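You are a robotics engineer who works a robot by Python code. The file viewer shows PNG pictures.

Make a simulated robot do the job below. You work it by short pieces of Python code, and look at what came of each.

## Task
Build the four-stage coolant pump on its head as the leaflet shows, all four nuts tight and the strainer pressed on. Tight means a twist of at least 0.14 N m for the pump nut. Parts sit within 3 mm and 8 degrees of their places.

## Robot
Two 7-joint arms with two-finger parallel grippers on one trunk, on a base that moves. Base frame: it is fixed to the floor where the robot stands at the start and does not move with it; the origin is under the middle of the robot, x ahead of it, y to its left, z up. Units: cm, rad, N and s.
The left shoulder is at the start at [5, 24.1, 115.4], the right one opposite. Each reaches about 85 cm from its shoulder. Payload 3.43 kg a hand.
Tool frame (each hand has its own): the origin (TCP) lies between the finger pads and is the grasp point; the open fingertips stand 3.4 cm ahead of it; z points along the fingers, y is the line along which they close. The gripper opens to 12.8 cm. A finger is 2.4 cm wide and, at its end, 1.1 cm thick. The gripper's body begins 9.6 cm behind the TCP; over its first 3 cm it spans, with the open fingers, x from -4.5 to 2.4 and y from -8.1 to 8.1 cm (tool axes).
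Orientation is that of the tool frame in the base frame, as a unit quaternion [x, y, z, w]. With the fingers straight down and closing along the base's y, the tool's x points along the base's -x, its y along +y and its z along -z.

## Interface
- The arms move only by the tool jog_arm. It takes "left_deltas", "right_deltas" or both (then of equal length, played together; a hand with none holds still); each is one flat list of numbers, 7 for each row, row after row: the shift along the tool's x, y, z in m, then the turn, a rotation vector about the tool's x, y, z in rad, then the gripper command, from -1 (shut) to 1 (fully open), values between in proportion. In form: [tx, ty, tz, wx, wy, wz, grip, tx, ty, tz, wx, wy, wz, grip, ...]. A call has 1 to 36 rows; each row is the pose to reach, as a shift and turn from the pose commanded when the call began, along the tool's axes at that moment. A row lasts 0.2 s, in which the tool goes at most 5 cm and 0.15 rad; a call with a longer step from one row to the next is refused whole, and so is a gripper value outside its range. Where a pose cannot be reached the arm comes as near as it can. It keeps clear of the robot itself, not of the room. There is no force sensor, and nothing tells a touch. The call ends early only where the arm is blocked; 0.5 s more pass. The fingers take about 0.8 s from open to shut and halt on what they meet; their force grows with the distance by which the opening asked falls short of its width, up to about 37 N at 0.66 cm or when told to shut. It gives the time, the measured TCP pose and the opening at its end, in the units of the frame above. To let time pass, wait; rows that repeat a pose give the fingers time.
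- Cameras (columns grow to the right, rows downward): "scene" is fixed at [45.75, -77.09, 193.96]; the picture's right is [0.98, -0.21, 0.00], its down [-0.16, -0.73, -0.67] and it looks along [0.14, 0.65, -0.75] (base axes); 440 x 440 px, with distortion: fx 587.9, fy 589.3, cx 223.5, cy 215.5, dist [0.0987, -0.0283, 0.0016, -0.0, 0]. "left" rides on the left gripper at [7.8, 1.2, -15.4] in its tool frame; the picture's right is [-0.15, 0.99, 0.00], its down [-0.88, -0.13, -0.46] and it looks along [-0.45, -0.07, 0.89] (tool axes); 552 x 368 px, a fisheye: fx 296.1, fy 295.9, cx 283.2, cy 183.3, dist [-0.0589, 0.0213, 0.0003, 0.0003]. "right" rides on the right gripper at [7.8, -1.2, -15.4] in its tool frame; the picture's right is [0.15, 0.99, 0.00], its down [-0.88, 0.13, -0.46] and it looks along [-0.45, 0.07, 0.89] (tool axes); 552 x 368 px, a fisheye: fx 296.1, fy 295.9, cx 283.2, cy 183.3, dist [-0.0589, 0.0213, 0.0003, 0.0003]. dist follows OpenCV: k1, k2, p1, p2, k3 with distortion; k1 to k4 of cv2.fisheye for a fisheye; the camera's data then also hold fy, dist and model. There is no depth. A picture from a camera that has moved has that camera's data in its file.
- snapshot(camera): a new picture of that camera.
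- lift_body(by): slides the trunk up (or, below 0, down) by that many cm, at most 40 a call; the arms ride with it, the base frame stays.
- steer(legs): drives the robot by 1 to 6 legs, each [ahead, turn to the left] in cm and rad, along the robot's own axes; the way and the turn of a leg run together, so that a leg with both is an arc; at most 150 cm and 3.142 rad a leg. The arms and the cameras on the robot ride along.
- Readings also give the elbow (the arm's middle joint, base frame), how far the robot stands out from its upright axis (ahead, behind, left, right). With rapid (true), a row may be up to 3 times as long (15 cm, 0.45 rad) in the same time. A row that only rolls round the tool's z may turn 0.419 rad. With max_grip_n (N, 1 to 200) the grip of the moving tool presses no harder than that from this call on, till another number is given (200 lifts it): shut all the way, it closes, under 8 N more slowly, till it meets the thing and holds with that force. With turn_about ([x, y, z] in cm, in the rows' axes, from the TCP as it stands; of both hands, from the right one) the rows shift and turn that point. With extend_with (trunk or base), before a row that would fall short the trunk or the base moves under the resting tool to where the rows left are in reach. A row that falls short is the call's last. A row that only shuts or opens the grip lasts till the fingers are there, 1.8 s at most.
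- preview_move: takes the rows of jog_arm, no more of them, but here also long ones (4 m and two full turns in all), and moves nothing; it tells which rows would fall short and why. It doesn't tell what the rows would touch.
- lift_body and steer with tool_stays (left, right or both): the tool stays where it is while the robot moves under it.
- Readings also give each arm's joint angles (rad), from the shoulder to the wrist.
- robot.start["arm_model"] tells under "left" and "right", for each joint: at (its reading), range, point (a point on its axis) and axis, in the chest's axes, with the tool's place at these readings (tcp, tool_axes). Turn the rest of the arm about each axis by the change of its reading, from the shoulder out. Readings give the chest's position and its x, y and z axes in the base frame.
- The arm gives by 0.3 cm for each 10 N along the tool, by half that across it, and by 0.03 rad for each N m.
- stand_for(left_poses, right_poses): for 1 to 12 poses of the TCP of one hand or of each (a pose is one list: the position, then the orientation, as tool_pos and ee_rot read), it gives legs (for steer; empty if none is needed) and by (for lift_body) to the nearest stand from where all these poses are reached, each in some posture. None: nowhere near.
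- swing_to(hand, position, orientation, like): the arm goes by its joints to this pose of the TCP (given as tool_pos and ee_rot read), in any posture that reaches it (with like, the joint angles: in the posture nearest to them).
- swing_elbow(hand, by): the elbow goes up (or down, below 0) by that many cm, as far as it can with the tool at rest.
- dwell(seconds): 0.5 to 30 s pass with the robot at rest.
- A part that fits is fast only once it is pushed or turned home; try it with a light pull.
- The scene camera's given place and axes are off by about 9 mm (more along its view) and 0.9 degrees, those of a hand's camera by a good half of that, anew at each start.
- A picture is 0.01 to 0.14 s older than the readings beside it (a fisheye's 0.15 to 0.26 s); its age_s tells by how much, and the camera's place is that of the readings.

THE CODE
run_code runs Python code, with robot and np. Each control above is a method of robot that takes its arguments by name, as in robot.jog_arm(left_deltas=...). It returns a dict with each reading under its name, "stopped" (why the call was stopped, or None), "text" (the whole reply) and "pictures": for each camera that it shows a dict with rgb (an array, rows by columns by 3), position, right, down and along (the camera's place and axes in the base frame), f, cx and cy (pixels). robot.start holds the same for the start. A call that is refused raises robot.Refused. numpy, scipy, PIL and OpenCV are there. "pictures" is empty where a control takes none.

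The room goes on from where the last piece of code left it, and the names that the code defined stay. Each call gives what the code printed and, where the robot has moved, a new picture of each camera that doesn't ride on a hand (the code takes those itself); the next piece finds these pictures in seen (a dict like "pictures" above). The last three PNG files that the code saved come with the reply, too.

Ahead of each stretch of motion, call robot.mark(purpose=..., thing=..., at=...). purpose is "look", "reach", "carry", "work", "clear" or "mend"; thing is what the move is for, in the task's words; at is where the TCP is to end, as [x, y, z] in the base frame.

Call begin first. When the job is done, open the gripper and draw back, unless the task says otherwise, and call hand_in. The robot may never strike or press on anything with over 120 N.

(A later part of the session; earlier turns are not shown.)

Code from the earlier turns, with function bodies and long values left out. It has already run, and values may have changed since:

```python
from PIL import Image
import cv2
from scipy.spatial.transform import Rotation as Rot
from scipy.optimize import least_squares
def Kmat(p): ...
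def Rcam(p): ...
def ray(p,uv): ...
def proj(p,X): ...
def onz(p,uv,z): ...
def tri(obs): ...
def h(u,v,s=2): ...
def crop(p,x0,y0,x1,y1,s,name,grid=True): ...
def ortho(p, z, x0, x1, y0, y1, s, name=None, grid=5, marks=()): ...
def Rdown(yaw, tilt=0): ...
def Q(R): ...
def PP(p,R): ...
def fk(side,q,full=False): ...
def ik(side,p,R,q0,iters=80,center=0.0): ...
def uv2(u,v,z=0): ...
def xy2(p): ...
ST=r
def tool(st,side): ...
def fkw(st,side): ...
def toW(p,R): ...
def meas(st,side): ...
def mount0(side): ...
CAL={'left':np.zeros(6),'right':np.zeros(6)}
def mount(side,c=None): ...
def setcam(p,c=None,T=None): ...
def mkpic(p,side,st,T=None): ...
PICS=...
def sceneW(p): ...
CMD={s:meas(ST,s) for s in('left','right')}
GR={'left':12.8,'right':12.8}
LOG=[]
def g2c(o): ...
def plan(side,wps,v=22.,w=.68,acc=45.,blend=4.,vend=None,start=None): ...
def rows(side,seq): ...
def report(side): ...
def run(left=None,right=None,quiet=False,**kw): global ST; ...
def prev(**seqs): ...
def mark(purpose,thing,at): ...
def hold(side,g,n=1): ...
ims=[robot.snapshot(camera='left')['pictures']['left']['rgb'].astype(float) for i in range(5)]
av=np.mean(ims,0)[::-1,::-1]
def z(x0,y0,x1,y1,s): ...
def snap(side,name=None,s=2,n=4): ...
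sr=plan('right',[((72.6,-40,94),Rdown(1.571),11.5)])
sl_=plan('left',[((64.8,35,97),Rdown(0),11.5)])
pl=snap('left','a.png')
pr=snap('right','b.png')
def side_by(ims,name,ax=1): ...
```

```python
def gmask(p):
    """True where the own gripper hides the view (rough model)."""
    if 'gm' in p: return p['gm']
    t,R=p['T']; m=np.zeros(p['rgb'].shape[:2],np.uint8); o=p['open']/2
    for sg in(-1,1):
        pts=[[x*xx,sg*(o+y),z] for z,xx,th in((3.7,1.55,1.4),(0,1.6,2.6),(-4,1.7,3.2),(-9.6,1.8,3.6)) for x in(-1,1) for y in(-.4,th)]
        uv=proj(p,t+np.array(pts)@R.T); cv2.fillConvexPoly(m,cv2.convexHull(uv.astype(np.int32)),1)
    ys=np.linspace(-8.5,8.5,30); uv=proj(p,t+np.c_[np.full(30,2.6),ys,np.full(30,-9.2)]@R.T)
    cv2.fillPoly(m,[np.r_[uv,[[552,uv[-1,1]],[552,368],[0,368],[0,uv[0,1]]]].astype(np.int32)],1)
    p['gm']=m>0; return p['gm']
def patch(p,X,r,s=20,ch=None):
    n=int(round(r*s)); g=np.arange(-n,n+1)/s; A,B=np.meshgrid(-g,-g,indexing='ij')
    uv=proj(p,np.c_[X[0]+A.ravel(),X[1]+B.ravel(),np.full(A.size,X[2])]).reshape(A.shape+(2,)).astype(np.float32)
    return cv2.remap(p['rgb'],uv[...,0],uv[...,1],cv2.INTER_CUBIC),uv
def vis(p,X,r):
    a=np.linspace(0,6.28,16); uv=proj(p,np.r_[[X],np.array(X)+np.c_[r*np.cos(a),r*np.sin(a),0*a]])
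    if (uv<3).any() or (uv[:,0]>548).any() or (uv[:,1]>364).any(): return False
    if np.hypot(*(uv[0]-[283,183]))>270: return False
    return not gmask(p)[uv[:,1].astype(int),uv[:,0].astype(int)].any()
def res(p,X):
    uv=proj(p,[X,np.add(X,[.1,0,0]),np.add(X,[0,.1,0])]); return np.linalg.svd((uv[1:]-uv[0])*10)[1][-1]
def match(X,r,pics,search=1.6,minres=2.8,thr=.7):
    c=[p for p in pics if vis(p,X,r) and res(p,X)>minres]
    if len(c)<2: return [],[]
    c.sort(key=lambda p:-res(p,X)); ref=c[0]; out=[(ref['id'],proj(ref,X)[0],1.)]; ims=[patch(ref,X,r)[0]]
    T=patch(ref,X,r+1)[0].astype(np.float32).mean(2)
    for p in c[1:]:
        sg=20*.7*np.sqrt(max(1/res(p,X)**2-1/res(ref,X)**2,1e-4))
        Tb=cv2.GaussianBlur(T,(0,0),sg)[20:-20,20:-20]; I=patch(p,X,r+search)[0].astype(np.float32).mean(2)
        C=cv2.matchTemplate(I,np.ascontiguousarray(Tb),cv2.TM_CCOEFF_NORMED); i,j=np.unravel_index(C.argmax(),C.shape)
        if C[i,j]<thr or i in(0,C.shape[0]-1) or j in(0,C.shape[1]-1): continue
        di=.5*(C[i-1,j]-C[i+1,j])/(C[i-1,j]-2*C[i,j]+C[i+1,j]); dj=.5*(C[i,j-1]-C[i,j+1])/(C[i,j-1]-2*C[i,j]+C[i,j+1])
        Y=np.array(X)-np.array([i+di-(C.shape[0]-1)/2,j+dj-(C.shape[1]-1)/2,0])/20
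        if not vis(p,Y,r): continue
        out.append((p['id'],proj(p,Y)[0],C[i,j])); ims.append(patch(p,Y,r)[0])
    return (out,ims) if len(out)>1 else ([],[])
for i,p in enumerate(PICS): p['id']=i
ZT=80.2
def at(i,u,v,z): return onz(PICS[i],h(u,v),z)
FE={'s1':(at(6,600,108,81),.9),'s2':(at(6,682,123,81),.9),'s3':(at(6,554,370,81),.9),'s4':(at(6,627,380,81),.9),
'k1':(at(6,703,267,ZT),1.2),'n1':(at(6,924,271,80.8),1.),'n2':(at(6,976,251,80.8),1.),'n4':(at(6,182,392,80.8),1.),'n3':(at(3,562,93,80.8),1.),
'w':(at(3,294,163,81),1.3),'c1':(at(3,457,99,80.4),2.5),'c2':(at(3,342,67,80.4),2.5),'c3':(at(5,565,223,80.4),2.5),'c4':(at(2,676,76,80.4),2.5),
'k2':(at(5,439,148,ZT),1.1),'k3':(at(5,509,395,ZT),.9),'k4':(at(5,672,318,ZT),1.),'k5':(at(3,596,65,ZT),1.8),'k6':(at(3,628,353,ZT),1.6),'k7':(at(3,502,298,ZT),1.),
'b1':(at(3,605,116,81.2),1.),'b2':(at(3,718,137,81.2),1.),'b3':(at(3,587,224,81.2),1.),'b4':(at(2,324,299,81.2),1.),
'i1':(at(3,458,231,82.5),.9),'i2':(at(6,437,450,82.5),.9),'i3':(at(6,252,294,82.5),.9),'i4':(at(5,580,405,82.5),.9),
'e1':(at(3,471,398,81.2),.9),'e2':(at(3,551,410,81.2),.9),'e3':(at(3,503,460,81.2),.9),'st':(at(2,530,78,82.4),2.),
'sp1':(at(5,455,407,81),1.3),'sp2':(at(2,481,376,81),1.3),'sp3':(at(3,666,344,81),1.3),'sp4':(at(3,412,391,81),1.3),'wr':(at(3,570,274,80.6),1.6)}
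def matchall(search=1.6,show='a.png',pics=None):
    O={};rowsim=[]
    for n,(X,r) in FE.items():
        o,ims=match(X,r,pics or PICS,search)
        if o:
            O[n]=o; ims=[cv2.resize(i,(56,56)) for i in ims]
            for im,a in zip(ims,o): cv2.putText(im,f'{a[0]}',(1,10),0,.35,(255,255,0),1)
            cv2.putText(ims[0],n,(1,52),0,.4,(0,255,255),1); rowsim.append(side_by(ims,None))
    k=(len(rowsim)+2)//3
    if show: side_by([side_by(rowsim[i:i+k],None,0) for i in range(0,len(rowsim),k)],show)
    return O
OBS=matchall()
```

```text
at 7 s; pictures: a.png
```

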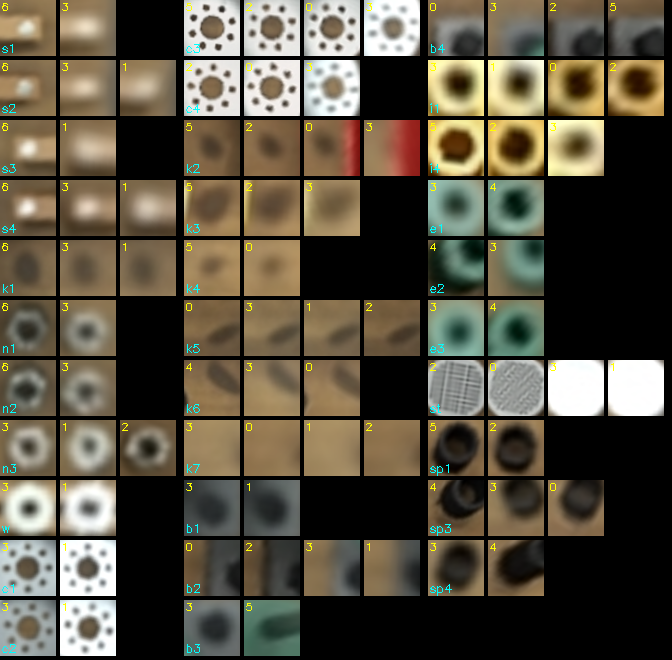

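```python
from scipy.sparse import lil_matrix
FING=[] # (pic id, sx, sy, uv)
FING+=[(6,1,-1,(204,143)),(6,-1,-1,(203,173.5)),(6,1,1,(369.5,166)),(5,1,-1,(195,166)),(5,-1,-1,(202.5,193)),(5,1,1,(354,142)),(5,-1,1,(355.5,171))]
for i,sx,sy,uv in FING:
    p=PICS[i]; print(i,sx,sy,uv,proj(p,p['T'][0]+p['T'][1]@np.array([1.2*sx,sy*p['open']/2,3.4])))
for p in PICS: p.setdefault('T0',p['T'])
def BA(O,fing=True,sp=.05,sr=.0012,verbose=True):
    global ZT
    names=list(O); ids=sorted({o[0] for n in names for o in O[n]}|{f[0] for f in FING})
    x0=np.r_[CAL['left'],CAL['right'],ZT,3.4,1.2,0,np.zeros(6*len(ids)),np.concatenate([FE[n][0] for n in names])]
    k0=16+6*len(ids); by={i:[(j,o[1]) for j,n in enumerate(names) for o in O[n] if o[0]==i] for i in ids}
    kn=[j for j,n in enumerate(names) if n[0]=='k']
    def cams(x):
        out={}
        for a,i in enumerate(ids):
            p=PICS[i]; d=x[16+6*a:22+6*a]; T=(p['T0'][0]+d[:3],Rot.from_rotvec(d[3:]).as_matrix()@p['T0'][1])
            out[i]=dict(setcam(p,x[:6] if p['side']=='left' else x[6:12],T),T=T)
        return out
    def f(x,split=False):
        X=x[k0:].reshape(-1,3); C=cams(x); r=[]
        for i in ids:
            if by[i]:
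                e=(proj(C[i],X[[b[0] for b in by[i]]])-np.array([b[1] for b in by[i]]))/.3
                r.append(e.ravel())
        r=np.concatenate(r); rf=[]
        for i,sx,sy,uv in FING:
            T=C[i]['T']; rf.append((proj(C[i],T[0]+T[1]@np.array([x[14]*sx,sy*(PICS[i]['open']/2+x[15]),x[13]]))[0]-uv)/.7)
        rf=np.concatenate(rf)
        if split: return r*.3,rf*.7
        r=np.sign(r)*np.sqrt(4*np.log1p(r**2/4))
        pr=[x[:12]/np.tile([.35,.35,.35,.007,.007,.007],2),[(x[13]-3.4)/.06,(x[14]-1.2)/.06,x[15]/.06],x[16:k0]/np.tile([sp]*3+[sr]*3,len(ids)),(X[kn,2]-x[12])/.01,(X[:,2]-np.array([FE[n][0][2] for n in names]))/1.5]
        return np.concatenate([r,rf*fing]+pr)
    s=least_squares(f,x0,x_scale='jac',max_nfev=40); x=s.x
    sd=np.sqrt(np.diag(np.linalg.pinv(s.jac.T@s.jac)))
    CAL['left']=x[:6].copy();CAL['right']=x[6:12].copy();ZT=x[12]; C=cams(x)
    for i,p in enumerate(PICS): PICS[i].update(C[i] if i in C else setcam(p)); PICS[i].pop('gm',None)
    for j,n in enumerate(names): FE[n]=(x[k0+3*j:k0+3*j+3].copy(),FE[n][1])
    r,rf=f(x,True)
    if verbose:
        m=np.tile([1,1,1,1000,1000,1000],2); print('cal',x[:12]*m);print('sd ',sd[:12]*m);print('ZT,fing',x[12:16],sd[12:16],'med res',np.median(abs(r)),'fing',rf)
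        for a,i in enumerate(ids): print(i,x[16+6*a:22+6*a]*m[:6],end=' | ')
        print()
    return x
for n in('k7','b2','st','e2','sp4','sp3'): OBS.pop(n,None)
BA(OBS)
FE.pop('k7');FE.pop('st')
FE['b2']=(at(3,718,137,81.2),1.);FE['b4']=(at(2,324,299,81.2),1.);FE['e2']=(at(3,551,410,81.2),.9);FE['k6']=(at(3,628,353,ZT),1.6);FE['k5']=(at(3,596,65,ZT),1.8);FE['b3']=(at(3,587,224,81.2),1.);FE['b1']=(at(3,605,116,81.2),1.)
OBS=matchall(.6)
BA(OBS)
for n in OBS: print(n,FE[n][0],[o[0] for o in OBS[n]])
```

```text
6 1 -1 (204, 143) [[202.63 134.09]]
6 -1 -1 (203, 173.5) [[201.29 165.83]]
6 1 1 (369.5, 166) [[366.36 156.87]]
5 1 -1 (195, 166) [[199.91 156.89]]
5 -1 -1 (202.5, 193) [[208.18 186.67]]
5 1 1 (354, 142) [[363.91 134.08]]
5 -1 1 (355.5, 171) [[365.25 165.81]]
cal [ 0.66  0.78 -0.73  0.09  4.57  7.08  0.55 -0.29  0.05 -0.41  2.22 -3.51]
sd  [0.07 0.05 0.09 1.87 2.21 1.44 0.07 0.05 0.11 1.54 1.8  1.46]
ZT,fing [80.05  3.38  1.17  0.1 ] [0.1  0.06 0.02 0.03] med res 0.058115481040275085 fing [ 0.06  0.02 -0.25 -0.1  -0.51  0.34 -0.16 -0.56  0.47 -0.29 -0.3   0.11  0.    0.6 ]
0 [ 0.04  0.01  0.01 -0.07 -0.61  0.34] | 1 [ 0.04  0.03  0.    0.65 -0.94  0.84] | 2 [ 0.    0.01  0.01 -0.08  0.01  0.23] | 3 [-0.04 -0.    0.01 -0.69  0.46 -0.66] | 4 [-0.03 -0.01 -0.02  0.23  0.53 -0.6 ] | 5 [-0.   -0.01  0.   -0.2   0.14  0.04] | 6 [-0.   -0.02 -0.01 -0.17 -0.12  0.05] | 
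cal [ 0.68  0.78 -0.83  0.2   5.76  5.33  0.57 -0.3  -0.02 -0.31  2.21 -3.99]
sd  [0.07 0.05 0.09 1.82 2.1  1.36 0.07 0.05 0.1  1.5  1.77 1.41]
ZT,fing [80.07  3.37  1.17  0.12] [0.09 0.06 0.02 0.03] med res 0.059764993318481174 fing [ 0.1  -0.03 -0.23 -0.14 -0.45  0.38 -0.16 -0.7   0.4  -0.43 -0.4   0.24 -0.14  0.72]
0 [ 0.06  0.02 -0.01 -0.19 -0.91  0.2 ] | 1 [ 0.05  0.02 -0.01  0.39 -0.88  0.69] | 2 [ 0.    0.02  0.02  0.34 -0.17 -0.18] | 3 [-0.04 -0.    0.03 -0.41  0.47 -0.48] | 4 [-0.06 -0.04 -0.   -0.49  0.83 -0.7 ] | 5 [-0.01  0.02  0.    0.01  0.37  0.42] | 6 [ 0.   -0.03 -0.02 -0.19 -0.18  0.07] | 
s1 [ 72.34 -47.77  80.7 ] [6, 3, 1]
s2 [ 68.33 -47.8   80.75] [6, 3, 1]
s3 [ 72.51 -33.69  80.73] [6, 3, 1]
s4 [ 68.47 -33.67  80.75] [6, 3, 1]
k1 [ 65.58 -40.56  80.07] [6, 3, 1]
n1 [ 52.04 -43.24  80.6 ] [6, 3]
n2 [ 48.33 -45.43  80.6 ] [6, 3]
n3 [ 52.52 -10.95  80.67] [3, 1, 2]
w [ 61.92 -37.99  80.85] [3, 1]
c1 [ 54.33 -21.01  80.32] [3, 1]
c2 [ 51.52 -33.53  80.24] [3, 1]
c3 [63.68 35.69 80.38] [5, 2, 0, 3]
c4 [51.03 38.8  80.4 ] [2, 0, 3]
k2 [58.07 29.36 80.07] [5, 2, 0, 3]
k3 [74.22 30.44 80.07] [5, 2, 3]
k4 [70.53 41.25 80.07] [5, 0]
k5 [49.18 -8.15 80.07] [3, 0, 1, 2]
k6 [79.    0.13 80.06] [4, 3, 0]
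b1 [54.12 -6.58 81.05] [3, 0, 1]
b2 [54.14  4.68 81.01] [0, 3, 2, 5, 1]
b4 [65.45  4.61 81.11] [0, 3, 2, 5]
i1 [ 67.57 -19.18  81.68] [3, 1, 0]
i4 [74.77 34.91 81.63] [5, 2, 0, 3]
e1 [ 86.93 -16.31  80.86] [3, 4]
e2 [87.14 -7.66 80.85] [4, 3]
e3 [ 95.12 -11.84  80.95] [3, 4]
sp1 [74.29 26.82 80.67] [5, 2]
sp3 [77.87  3.93 80.67] [4, 3, 0]
at 7 s; pictures: a.png
```

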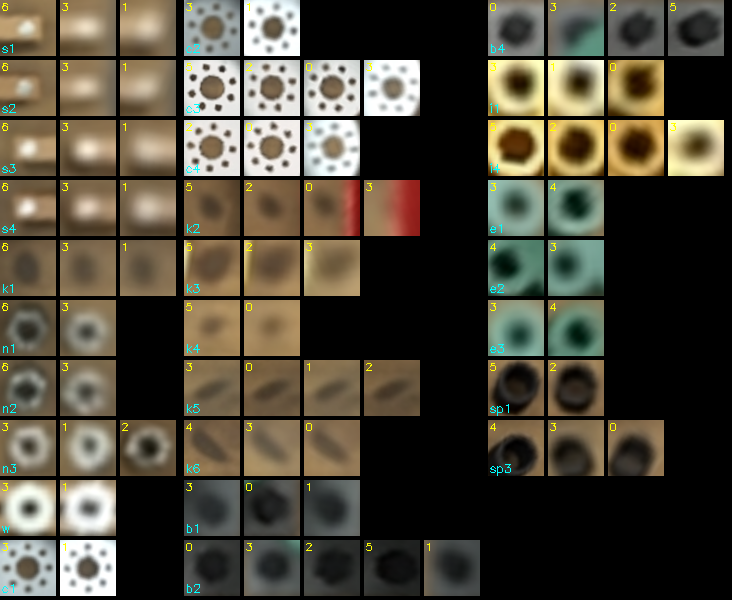

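```python
from scipy.ndimage import map_coordinates,gaussian_filter
def chan(p,ch):
    a=p['rgb'].astype(float)
    return {'gray':a.mean(2),'red':a[...,0]-1.3*a[...,1]+.3*a[...,2],'green':a[...,1]-a[...,0],'blue':a[...,2],'br':a[...,2]-.6*a[...,0],'yel':a[...,0]-a[...,2],'R':a[...,0]}[ch]
def circ(c,r,a,Rm=None):
    v=np.c_[r*np.cos(a),r*np.sin(a),0*a]
    return np.array(c)+(v if Rm is None else v@Rm.T)
def edges(p,c,r,sign,ch='gray',w=3.,arcs=((0,360),),n=90,Rm=None,mask=True,ming=2):
    """sign +1: channel rises outward, -1: falls outward, 0: either, 2: ridge"""
    a=np.concatenate([np.radians(np.arange(a0,a1,360/n)) for a0,a1 in arcs]); uv=proj(p,circ(c,r,a,Rm)); t=proj(p,circ(c,r,a+.01,Rm))-uv
    nr=np.c_[t[:,1],-t[:,0]]; nr/=np.linalg.norm(nr,axis=1)[:,None]; nr*=np.sign(((proj(p,circ(c,r+.05,a,Rm))-uv)*nr).sum(1))[:,None]
    I=gaussian_filter(chan(p,ch),.5); s=np.arange(-w,w+.01,.1); out=[]
    for k in range(len(a)):
        pts=uv[k]+s[:,None]*nr[k]
        if pts.min()<1 or pts[:,0].max()>550 or pts[:,1].max()>366: continue
        if mask and 'T' in p and gmask(p)[int(uv[k,1]),int(uv[k,0])]: continue
        v=map_coordinates(I,[pts[:,1],pts[:,0]],order=3,mode='nearest',prefilter=False); g=np.gradient(v)*10
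        g=v-v.min() if sign==2 else abs(g) if sign==0 else g*sign; j=g.argmax()
        if 0<j<len(s)-1 and g[j]>ming: out.append((a[k],*pts[j],*nr[k]))
    return np.array(out).reshape(-1,5)
def fitc(pics,c,r,sign,ch='gray',fixz=False,fixr=False,ws=(4,2.5,2),arcs=((0,360),),Rm=None,mask=True,v=True,ming=2):
    x=np.r_[c,r].astype(float); free=[0,1]+([] if fixz else [2])+([] if fixr else [3])
    for w in ws:
        E=[edges(p,x[:3],x[3],sign,ch,w,arcs,Rm=Rm,mask=mask,ming=ming) for p in pics]
        def f(y):
            xx=x.copy(); xx[free]=y
            return np.concatenate([((proj(p,circ(xx[:3],xx[3],e[:,0],Rm))-e[:,1:3])*e[:,3:]).sum(1) for p,e in zip(pics,E) if len(e)])
        s=least_squares(f,x[free],loss='cauchy',f_scale=.3); x[free]=s.x
    if v: print('circle',np.round(x,3).tolist(),'n',[len(e) for e in E],'med',round(float(np.median(abs(s.fun))),2))
    return x
def view(p,c,rad,name=None,size=640,circles=(),pts=(),lines=(),gain=1.,gamma=1.,grid=True):
    """zoom around 3D point c with overlays"""
    uv=proj(p,c)[0]; d=np.linalg.norm(np.array(c)-p['position']); hw=rad/d*p['f']; s=size/(2*hw)
    M=np.array([[s,0,size/2-s*uv[0]],[0,s,size/2-s*uv[1]]]); im=cv2.warpAffine(p['rgb'],M,(size,size),flags=cv2.INTER_CUBIC)
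    if gain!=1 or gamma!=1: im=np.clip(255*(im/255*gain)**gamma,0,255).astype(np.uint8)
    T=lambda q:(proj(p,q)@M[:,:2].T+M[:,2])
    for cc in circles:
        q=T(circ(cc[:3],cc[3],np.linspace(0,2*np.pi,49),cc[4] if len(cc)>4 else None))
        for a in q: cv2.circle(im,tuple((a*16).astype(int)),14,(255,0,255),-1,cv2.LINE_AA,4)
    for q in pts: cv2.drawMarker(im,tuple(np.round(T(q)[0]).astype(int)),(0,255,255),0,9,1)
    for l in lines: cv2.polylines(im,[(T(l)*16).astype(np.int32)],False,(0,255,0),1,cv2.LINE_AA,4)
    if grid:
        st=5 if hw<25 else 10 if hw<60 else 20
        for x in range(int((uv[0]-hw)//st+1)*st,int(uv[0]+hw),st):
            X=int(s*x+M[0,2]); cv2.line(im,(X,0),(X,7),(255,255,0),1); cv2.putText(im,str(x),(X-11,19),0,.35,(255,255,0),1)
        for y in range(int((uv[1]-hw)//st+1)*st,int(uv[1]+hw),st):
            Y=int(s*y+M[1,2]); cv2.line(im,(0,Y),(7,Y),(255,255,0),1); cv2.putText(im,str(y),(9,Y+4),0,.35,(255,255,0),1)
    if name: Image.fromarray(im).save(name)
    return im
ps=[PICS[i] for i in(1,3,6)]
g0=onz(PICS[6],h(585,258),80.9)
go=fitc(ps,g0,4.4,-1,'red'); gi=fitc(ps,g0,3.8,1,'red')
go=fitc(ps[2:],go[:3],go[3],-1,'red',fixz=True); gi=fitc(ps[2:],gi[:3],gi[3],1,'red',fixz=True)
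cr=fitc([PICS[i] for i in(0,2,5)],[63.68,35.69,83.5],4.35,-1,'blue')
hd=tri([(PICS[0],h(479,363)),(PICS[2],h(242,267)),(PICS[3],h(657,187))])[0]; print(hd)
hs=fitc([PICS[i] for i in(0,1,2,3,5)],hd,3.7,-1,'R')
ho=fitc([PICS[i] for i in(0,1,2,3,5)],hd-[0,0,.2],6.3,-1,'green')
for n,o in {'shaft':[(0,456,447),(1,862,397),(2,167,321),(3,681,214)],'rodfar':[(0,499,505),(2,186,390),(3,670,286)],'rodleft':[(1,903,368),(2,192,282),(3,753,196)],'rodright':[(0,382,450),(2,113,304),(3,629,170)]}.items(): print(n,*tri([(PICS[i],h(u,v)) for i,u,v in o]))
side_by([view(PICS[6],go[:3],5.5,circles=[go,gi]),view(PICS[5],cr[:3],5.5,circles=[cr])],'a.png')
side_by([view(PICS[i],hs[:3]+[0,0,4],11,circles=[hs,ho],size=560) for i in(0,2,5)],'b.png')
```

```text
circle [71.899, -39.996, 80.78, 4.535] n [90, 90, 90] med 0.2
circle [71.863, -39.957, 80.948, 3.667] n [90, 90, 80] med 0.18
circle [71.899, -39.994, 80.78, 4.523] n [90] med 0.1
circle [71.917, -40.051, 80.948, 3.774] n [90] med 0.1
circle [63.72, 35.677, 82.941, 4.508] n [90, 90, 90] med 0.11
[59.79 -1.01 84.8 ]
circle [59.78, -1.009, 85.194, 3.705] n [87, 46, 85, 88, 87] med 0.2
circle [59.759, -1.012, 84.9, 6.405] n [83, 49, 75, 90, 82] med 0.2
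shaft [59.71 -0.85 97.42] [array([ 0. , -1.3]), array([-1.5,  1.1]), array([-0.6, -0. ]), array([2.1, 0.5])]
rodfar [65.08 -0.98 98.06] [array([ 0. , -0.4]), array([-0.2,  0.1]), array([-0. ,  0.3])]
rodleft [57.27  3.56 98.09] [array([0.4, 0.1]), array([-0. , -0.8]), array([-0.7,  0.4])]
rodright [57.19 -5.47 97.92] [array([-0.3, -0.2]), array([ 0., -0.]), array([0.1, 0.3])]
at 7 s; pictures: a.png, b.png
```

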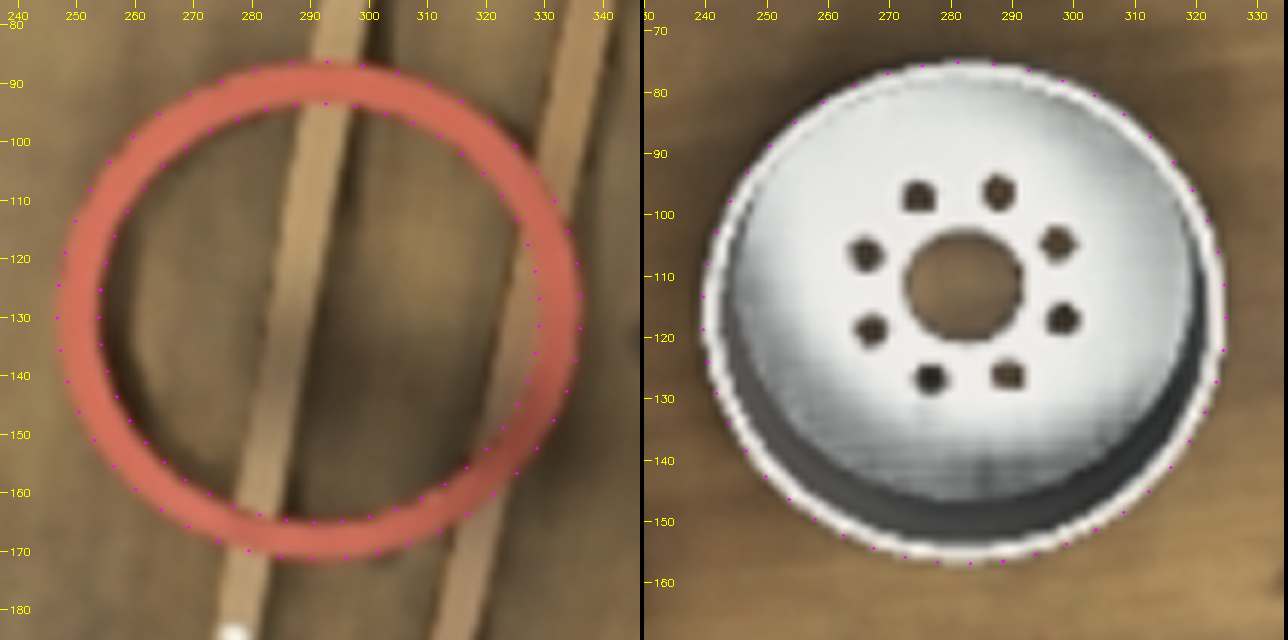

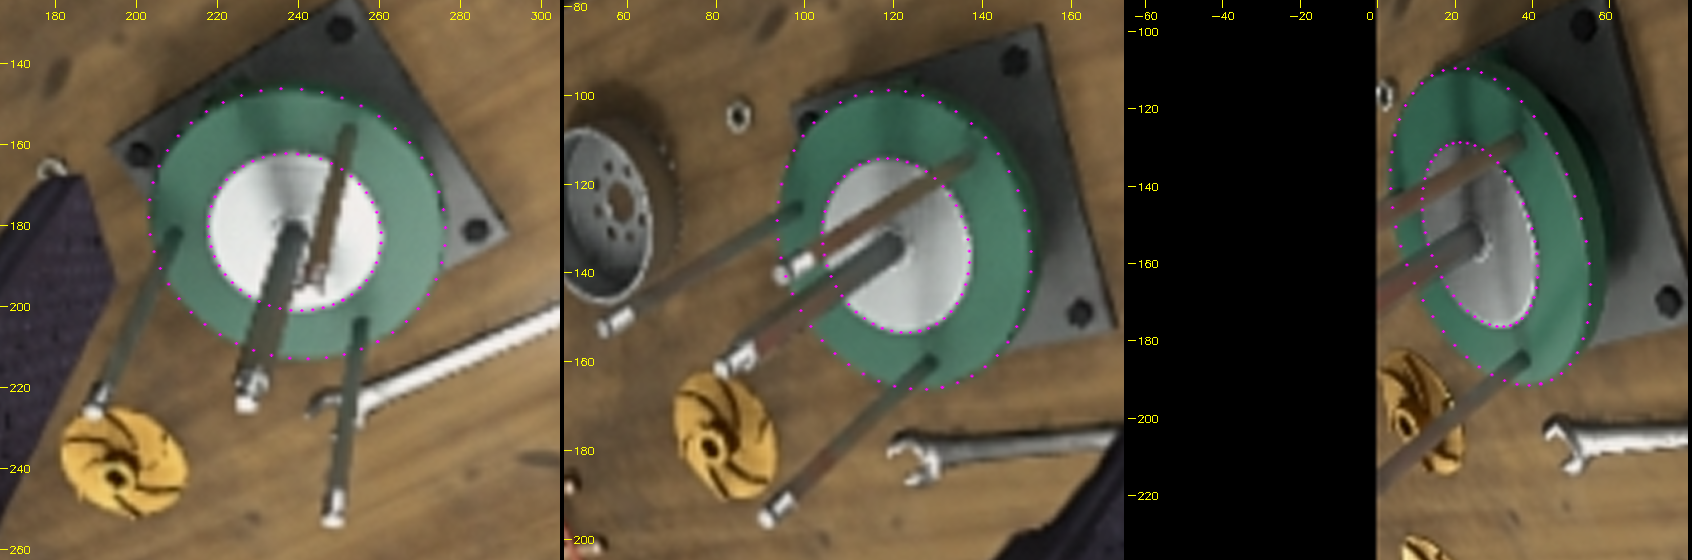

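```python
HC=np.array([59.77,-1.01])
mark('reach','the gasket',(71.9,-40.02,83.9))
run(right=plan('right',[((71.91,-40.04,87),None,10.4),((71.91,-40.04,83.92),None,10.2,8)]))
p=snap('right')
go=fitc([p],[71.9,-40,80.85],4.5,-1,'red',fixr=True,mask=False,arcs=((30,150),(210,330)))
print('tips z',p['T'][0][2]-3.4)
view(p,go[:3],8,'a.png',size=900,circles=[go]);
```

```text
EXTRA ["right joints allow a turn about the tool's z of: [4.189, -1.745]"]
right: at [ 71.9  -39.89  83.92] err [-0.01  0.15  0.  ] rot [ 1.3   2.51 -1.02] mrad open 10.31 q [ 1.57  0.84 -1.82  1.25  1.66 -1.34 -1.18] chest z 114.71
circle [71.925, -39.876, 81.044, 4.5] n [60] med 0.1
tips z 80.52498943470601
at 9 s; pictures: scene, a.png
```

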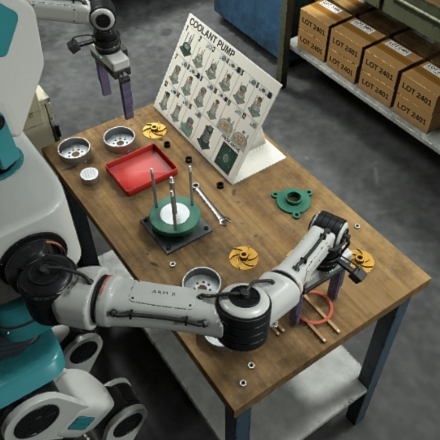

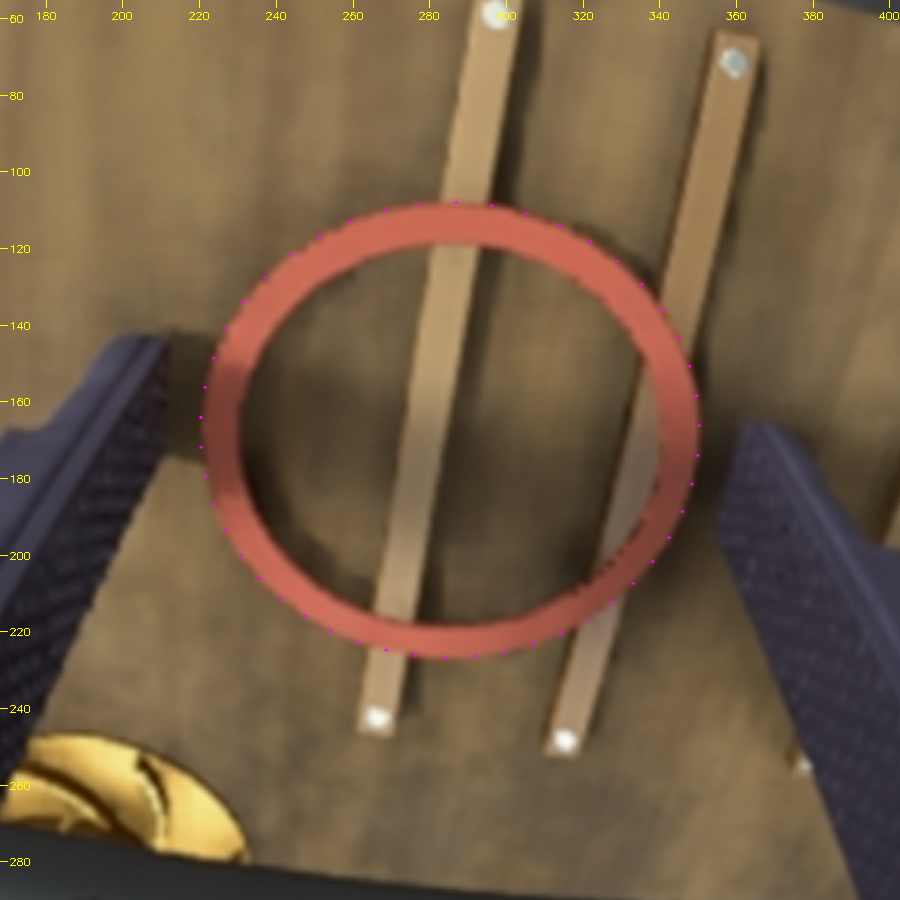

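```python
_run=run
def run(left=None,right=None,quiet=False,**kw):
    global ST
    seqs={s:list(q) for s,q in(('left',left),('right',right)) if q}
    N=max(len(q) for q in seqs.values())
    for q in seqs.values(): q+=[q[-1]]*(N-len(q))
    for k in range(0,N,36):
        r=robot.jog_arm(**{s+'_deltas':rows(s,q[k:k+36]) for s,q in seqs.items()},**kw); ST=r
        for s,q in seqs.items():
            e=q[k:k+36][-1]; CMD[s]=(e[0].copy(),e[1].copy()); GR[s]=e[2]; LOG.append((s,CMD[s],{a:b for a,b in r.items() if a not in('pictures',)}))
        extra=[l for l in r['text'].split('\n') if not l.startswith(('t:','left_','right_','trunk travel','robot x','stands out','chest ','left joints allow','right joints allow'))]
        if extra: print('EXTRA',extra)
        if r['stopped']:
            print('STOPPED',r['stopped']); [report(s) for s in seqs]; return False
    if not quiet: [report(s) for s in seqs]
    return True
run(right=hold('right',0),max_grip_n=12)
p=snap('right'); 
def intool(p,X): return p['T'][1].T@(np.array(X[:3])-p['T'][0])
go=fitc([p],[71.9,-39.9,81],4.5,-1,'red',fixr=True,mask=False,arcs=((30,150),(210,330))); print(intool(p,go))
if 8.5<ST['right_opening']<9.3:
    mark('carry','the gasket',(HC[0],HC[1],103))
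    run(right=plan('right',[((71.9,-40,92),None,None),((64,-15,104),Rdown(.3),None),((HC[0],HC[1],103.2),Rdown(0),None)]))
    p=snap('right','a.png')
```

```text
right: at [ 71.9  -39.89  83.92] err [-0.01  0.15 -0.  ] rot [ 1.3   2.51 -1.02] mrad open 8.94 q [ 1.57  0.84 -1.82  1.25  1.66 -1.34 -1.18] chest z 114.71
circle [71.908, -39.894, 81.043, 4.5] n [60] med 0.11
[ 0.01 -0.01  2.88]
right: at [ 59.87  -0.96 103.26] err [0.1  0.05 0.06] rot [ 0.9  -3.85  0.09] mrad open 8.94 q [ 1.99  0.13 -1.7   1.48  1.99 -1.54  1.32] chest z 114.65
at 15 s; pictures: scene, a.png
```

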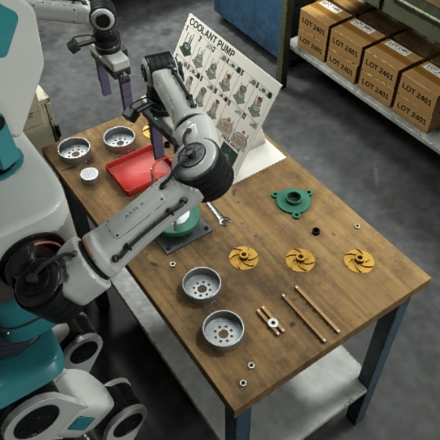

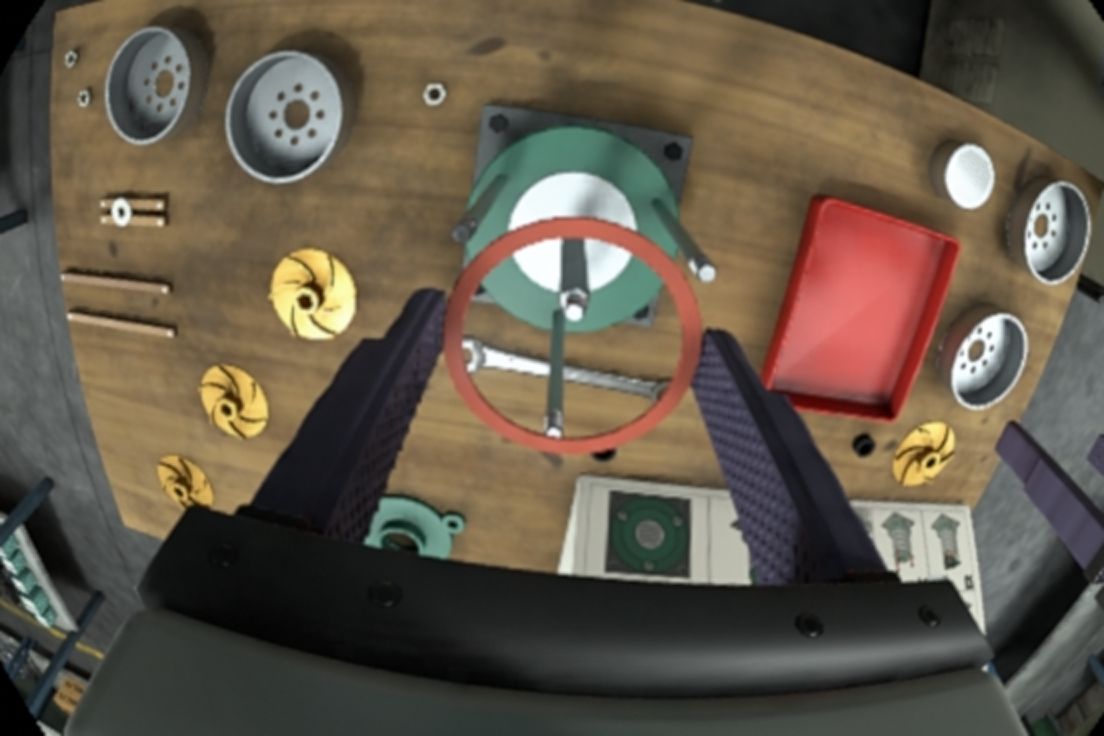

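```python
report('left')
t,R=p['T']; go=fitc([p],t+R@[0,0,2.88],4.5,-1,'red',fixr=True,mask=False,arcs=((-60,60),(120,240))); print(intool(p,go))
OBS=matchall(.5,show=None); BA(OBS)
hs=fitc([PICS[i] for i in(0,2,3,5)]+[p],hs[:3],3.7,-1,'R',ws=(2,1.5))
hs2=fitc([p],hs[:3],3.7,-1,'R',ws=(2,1.5),fixz=True,arcs=((110,250),))
def rodxy(k,c=None,r=5.25): 
    c=HC if c is None else c; return c+r*np.array([np.cos(k*2*np.pi/3),np.sin(k*2*np.pi/3)])
side_by([view(p,[*HC,96.5],2.2,circles=[[*HC,97.5,.3]])]+[view(p,[*rodxy(1),97],2.2,circles=[[*rodxy(1),98.05,.3]])],'a.png')
side_by([view(p,[*rodxy(k),97],2.2,circles=[[*rodxy(k),98.05,.3]]) for k in(0,2)],'b.png')
side_by([view(p,FE['i1'][0],4.5),view(PICS[5],FE['i4'][0],4.5)],'c.png')
```

```text
left: at [64.7  35.   96.97] err [-0.1   0.   -0.03] rot [ 4.16  2.82 -1.75] mrad open 11.51 q [-0.82  2.2   0.69  1.6   1.98 -1.35  0.42] chest z 114.65
circle [59.914, -0.952, 100.358, 4.5] n [60] med 0.1
[-0.03  0.01  2.91]
Traceback (most recent call last):
  File "code19", line 4, in <module>
    OBS=matchall(.5,show=None); BA(OBS)
                                ~~^^^^^
  File "code15", line 34, in BA
    s=least_squares(f,x0,x_scale='jac',max_nfev=40); x=s.x
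  File "code15", line 21, in f
    X=x[k0:].reshape(-1,3); C=cams(x); r=[]
                              ~~~~^^^
  File "code15", line 17, in cams
    p=PICS[i]; d=x[16+6*a:22+6*a]; T=(p['T0'][0]+d[:3],Rot.from_rotvec(d[3:]).as_matrix()@p['T0'][1])
                                      ~^^^^^^
KeyError: 'T0'
at 15 s; pictures: none, as the robot has not moved
```

```python
_mk=mkpic
def mkpic(p,side,st,T=None):
    q=_mk(p,side,st,T); q['T0']=q['T']; return q
for q in PICS: q.setdefault('T0',q['T'])
BA(OBS)
hs=fitc([PICS[i] for i in(0,2,3,5)]+[p],hs[:3],3.7,-1,'R',ws=(2,1.5))
hs2=fitc([p],hs[:3],3.7,-1,'R',ws=(2,1.5),fixz=True,arcs=((110,250),))
def rodxy(k,c=None,r=5.25): 
    c=HC if c is None else c; return c+r*np.array([np.cos(k*2*np.pi/3),np.sin(k*2*np.pi/3)])
side_by([view(p,[*HC,96.5],2.2,circles=[[*HC,97.5,.3]])]+[view(p,[*rodxy(1),97],2.2,circles=[[*rodxy(1),98.05,.3]])],'a.png')
side_by([view(p,[*rodxy(k),97],2.2,circles=[[*rodxy(k),98.05,.3]]) for k in(0,2)],'b.png')
side_by([view(p,FE['i1'][0],4.5),view(PICS[5],FE['i4'][0],4.5)],'c.png')
```

```text
cal [ 0.7   0.76 -0.83 -0.83  4.83  4.65  0.6  -0.29 -0.02  0.56  1.52 -3.84]
sd  [0.06 0.05 0.09 1.72 1.97 1.27 0.06 0.04 0.09 1.2  1.57 1.17]
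ZT,fing [80.11  3.39  1.17  0.13] [0.09 0.06 0.02 0.03] med res 0.056144541579953966 fing [ 0.18  0.08 -0.14  0.   -0.34  0.53 -0.28 -0.76  0.29 -0.44 -0.47  0.23 -0.24  0.73]
0 [ 0.06  0.02 -0.02 -0.12 -0.77  0.14] | 1 [ 0.07  0.05 -0.01  1.53 -1.4   1.11] | 2 [ 0.    0.02  0.02  0.06 -0.09 -0.05] | 3 [-0.03  0.04  0.04  0.67  0.23 -0.07] | 4 [-0.04 -0.03 -0.01 -0.26  0.63 -0.54] | 5 [-0.01  0.03  0.01  0.1   0.3   0.4 ] | 6 [-0.    0.06  0.03  0.58  0.2   0.64] | 7 [-0.   -0.05 -0.03 -0.11 -0.27 -0.41] | 8 [ 0.01 -0.03 -0.02 -0.15 -0.16 -0.61] | 9 [-0.05 -0.12 -0.01 -2.36  0.81 -0.41] | 
circle [59.793, -0.975, 85.188, 3.71] n [85, 87, 85, 86, 80] med 0.2
circle [59.757, -0.97, 85.188, 3.705] n [35] med 0.1
at 15 s; pictures: a.png, b.png, c.png
```

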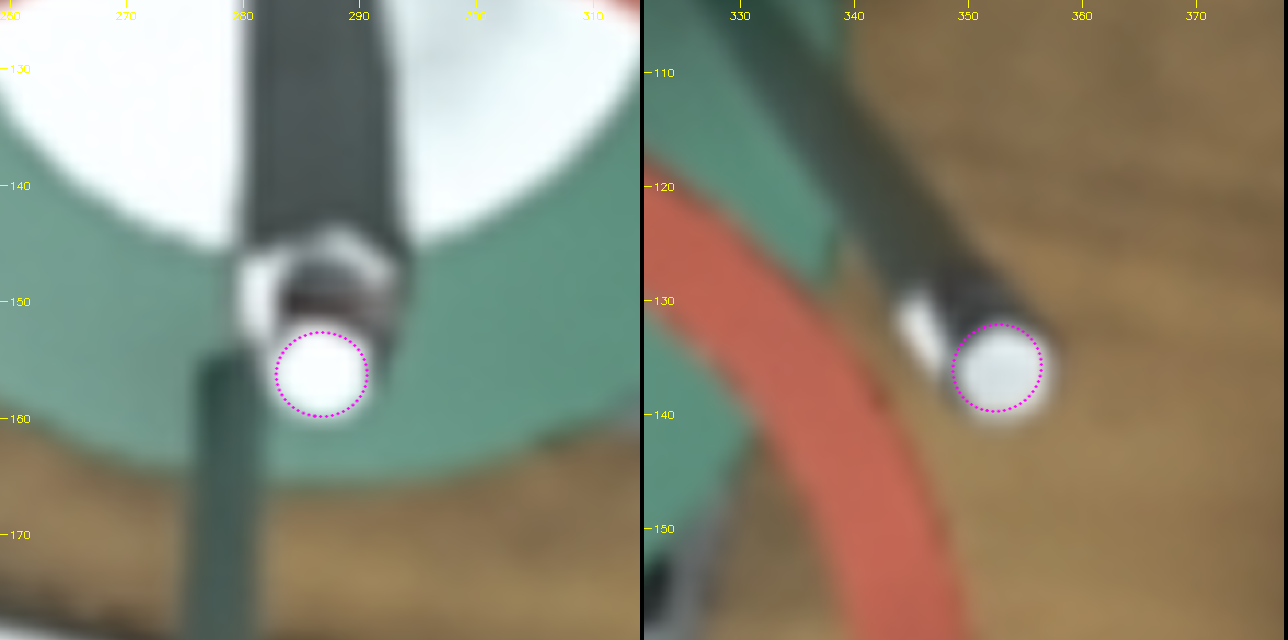

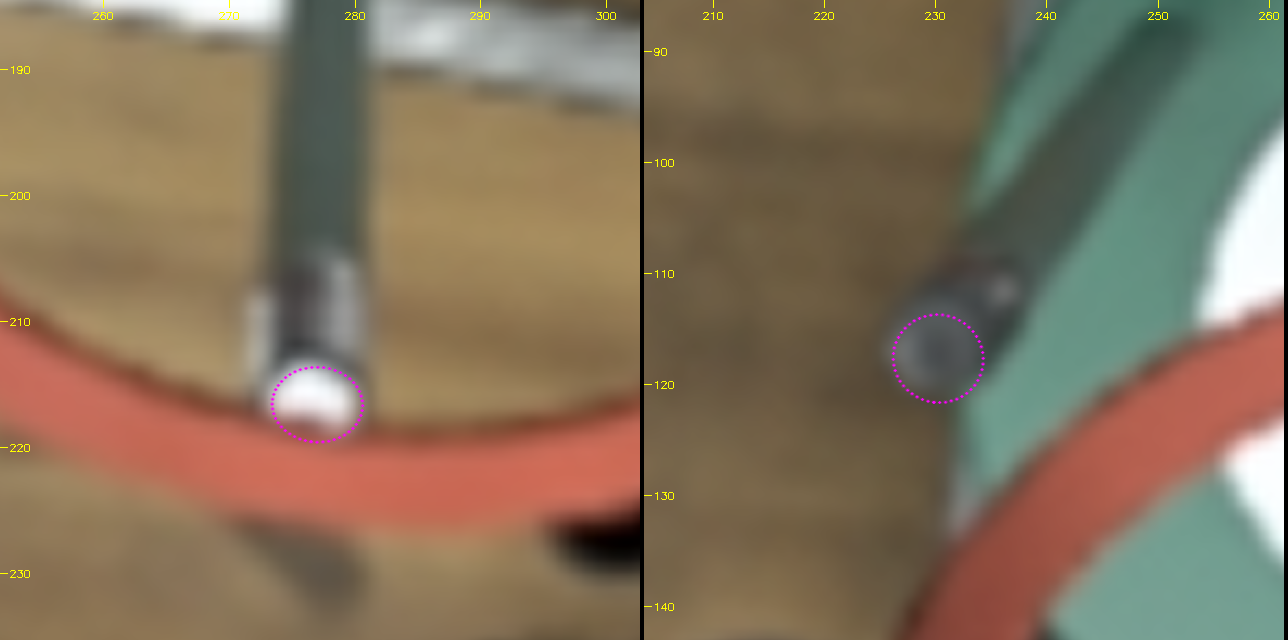

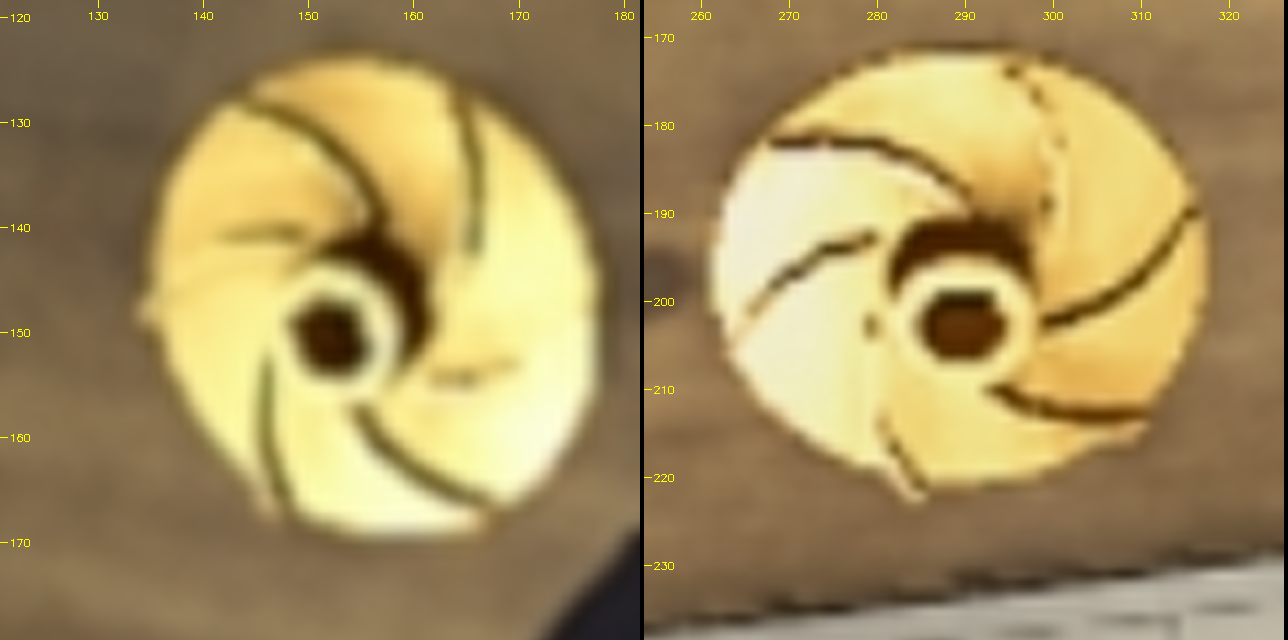

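```python
HC=np.array([59.78,-0.98])
d=HC-(p['T'][0]+p['T'][1]@[-0.03,0.01,2.9])[:2]; print(d)
xy=CMD['right'][0][:2]+d
mark('carry','the gasket',(HC[0],HC[1],88.6))
run(right=plan('right',[((*xy,101.8),None,None),((*xy,90.3),None,None,12)],blend=.5))
p=snap('right','a.png')
t,R=p['T']; go=fitc([p],t+R@[0,0,2.9],4.5,-1,'red',fixr=True,mask=False,arcs=((-60,60),(120,240))); print(intool(p,go))
hs2=fitc([p],hs[:3],3.7,-1,'R',ws=(2,1.5),fixz=True,arcs=((-60,60),))
view(p,[*HC,86],8,'b.png',size=900,circles=[go,hs2]);
```

```text
[-0.08  0.09]
right: at [59.73 -0.81 90.19] err [ 0.04  0.1  -0.11] rot [ 2.89 -2.79  1.74] mrad open 8.94 q [ 1.8   0.12 -1.86  1.57  1.8  -1.31  1.39] chest z 114.7
circle [59.735, -0.815, 87.269, 4.5] n [54] med 0.1
[ 0.   -0.01  2.92]
circle [59.724, -0.906, 85.188, 3.635] n [24] med 0.07
at 16 s; pictures: scene, a.png, b.png
```

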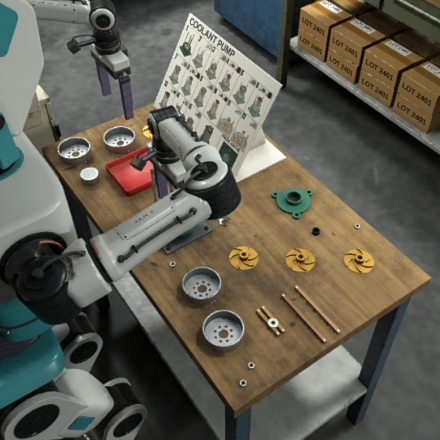

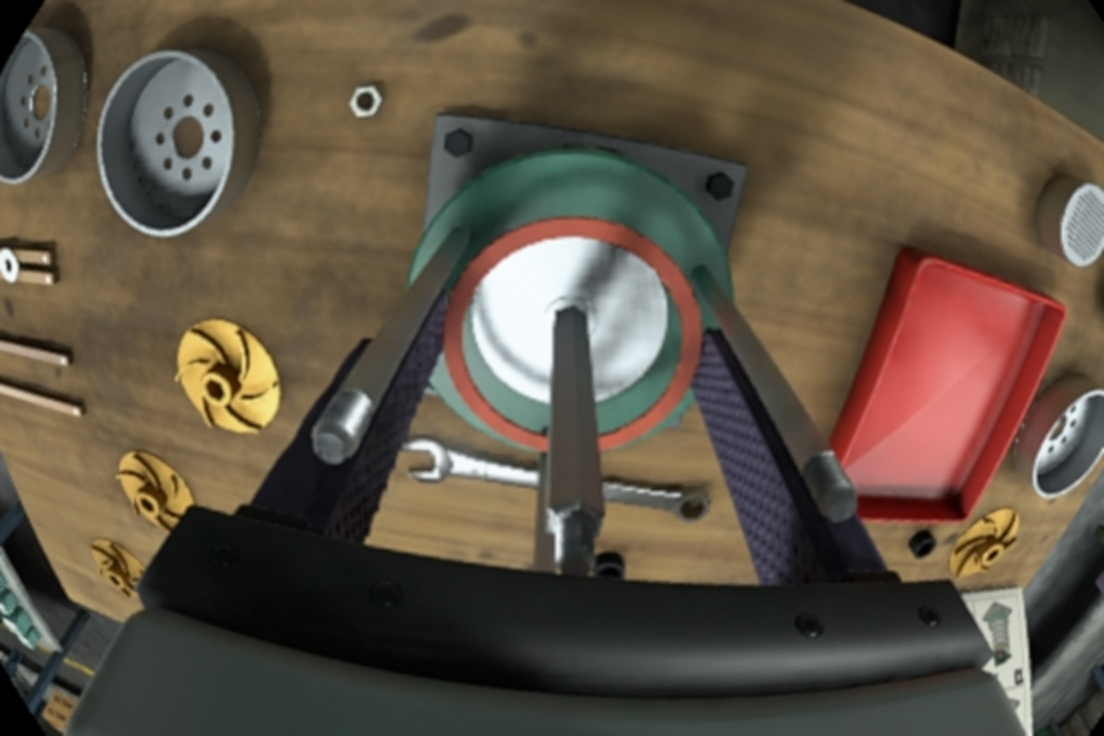

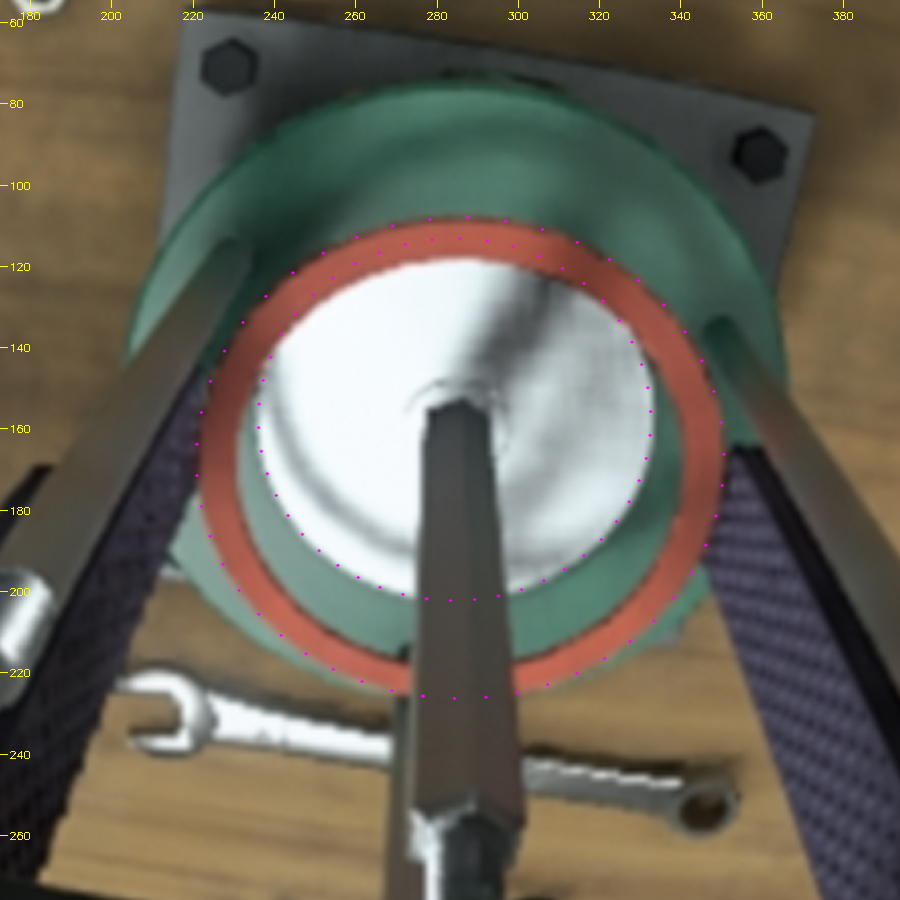

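```python
def recal(show=None,search=.45,verbose=True):
    global OBS
    OBS=matchall(search,show=show); return BA(OBS,verbose=verbose)
recal()
hs=fitc([PICS[i] for i in(0,2,3,5,9,10)],hs[:3],3.7,-1,'R',ws=(2,1.5))
hs2=fitc([p],hs[:3],3.65,-1,'R',ws=(2,1.5),fixz=True,arcs=((-110,-10),(10,110)),mask=False)
ho=fitc([PICS[i] for i in(3,9,10)],[*HC,85],6.35,-1,'green',arcs=((-50,50),(140,220)))
print(p['T'][0],p['T'][0]+p['T'][1]@[0,0,2.9])
```

```text
cal [ 0.7   0.73 -0.85 -2.25  5.34  4.39  0.59 -0.28 -0.04  1.24  2.32 -3.88]
sd  [0.06 0.05 0.08 1.57 1.88 1.2  0.06 0.04 0.09 1.09 1.45 1.1 ]
ZT,fing [80.1   3.38  1.17  0.13] [0.09 0.06 0.02 0.03] med res 0.06607812134339497 fing [ 0.18 -0.01 -0.15 -0.09 -0.37  0.48 -0.27 -0.69  0.29 -0.38 -0.49  0.26 -0.26  0.74]
0 [ 0.05  0.01 -0.02 -0.4  -0.59  0.09] | 1 [ 0.07  0.06 -0.01  1.58 -1.52  1.37] | 2 [ 0.    0.01  0.03  0.21 -0.14 -0.15] | 3 [-0.03  0.06  0.05  1.38  0.06  0.  ] | 4 [-0.05 -0.03 -0.01 -0.19  0.67 -0.6 ] | 5 [-0.01  0.05  0.    0.33  0.28  0.64] | 6 [-0.01  0.07  0.03  0.61  0.23  0.67] | 7 [-0.   -0.06 -0.03 -0.13 -0.27 -0.47] | 8 [ 0.   -0.04 -0.03 -0.17 -0.12 -0.56] | 9 [-0.05 -0.08 -0.05 -2.54  1.13 -0.44] | 10 [ 0.01 -0.06  0.05 -0.72 -0.06 -0.3 ] | 
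circle [59.777, -0.954, 85.111, 3.7] n [85, 87, 85, 86, 78, 56] med 0.21
circle [59.75, -0.951, 85.111, 3.692] n [46] med 0.09
circle [59.741, -0.947, 84.912, 6.402] n [45, 45, 36] med 0.2
[59.74 -0.87 90.24] [59.75 -0.87 87.34]
at 16 s; pictures: none, as the robot has not moved
```

```python
HC=np.array([59.77,-0.95])
def rel(side,d,R=None,g=None,**k): return plan(side,[(CMD[side][0]+np.array(d,float),R,g)],**k)
run(right=rel('right',(0.01,-0.08,-1.8),v=5))
p=snap('right'); im1=view(p,[*HC,85],6)
mark('clear','the gasket',(HC[0],HC[1],103))
run(right=hold('right',9.9))
p=snap('right'); go=fitc([p],[*HC,85.1],4.5,-1,'red',fixr=True,mask=False,arcs=((-60,60),(130,230)))
side_by([im1,view(p,[*HC,85],6)],'a.png');
```

```text
right: at [59.62 -0.98 88.65] err [-0.08  0.02  0.15] rot [ 1.28 -2.65  2.15] mrad open 8.94 q [ 1.77  0.11 -1.88  1.57  1.77 -1.29  1.4 ] chest z 114.71
right: at [59.61 -0.97 88.63] err [-0.09  0.02  0.13] rot [-0.02 -1.7   1.8 ] mrad open 9.94 q [ 1.77  0.11 -1.88  1.57  1.77 -1.29  1.4 ] chest z 114.7
circle [59.615, -0.976, 85.146, 4.5] n [50] med 0.07
at 18 s; pictures: scene, a.png
```

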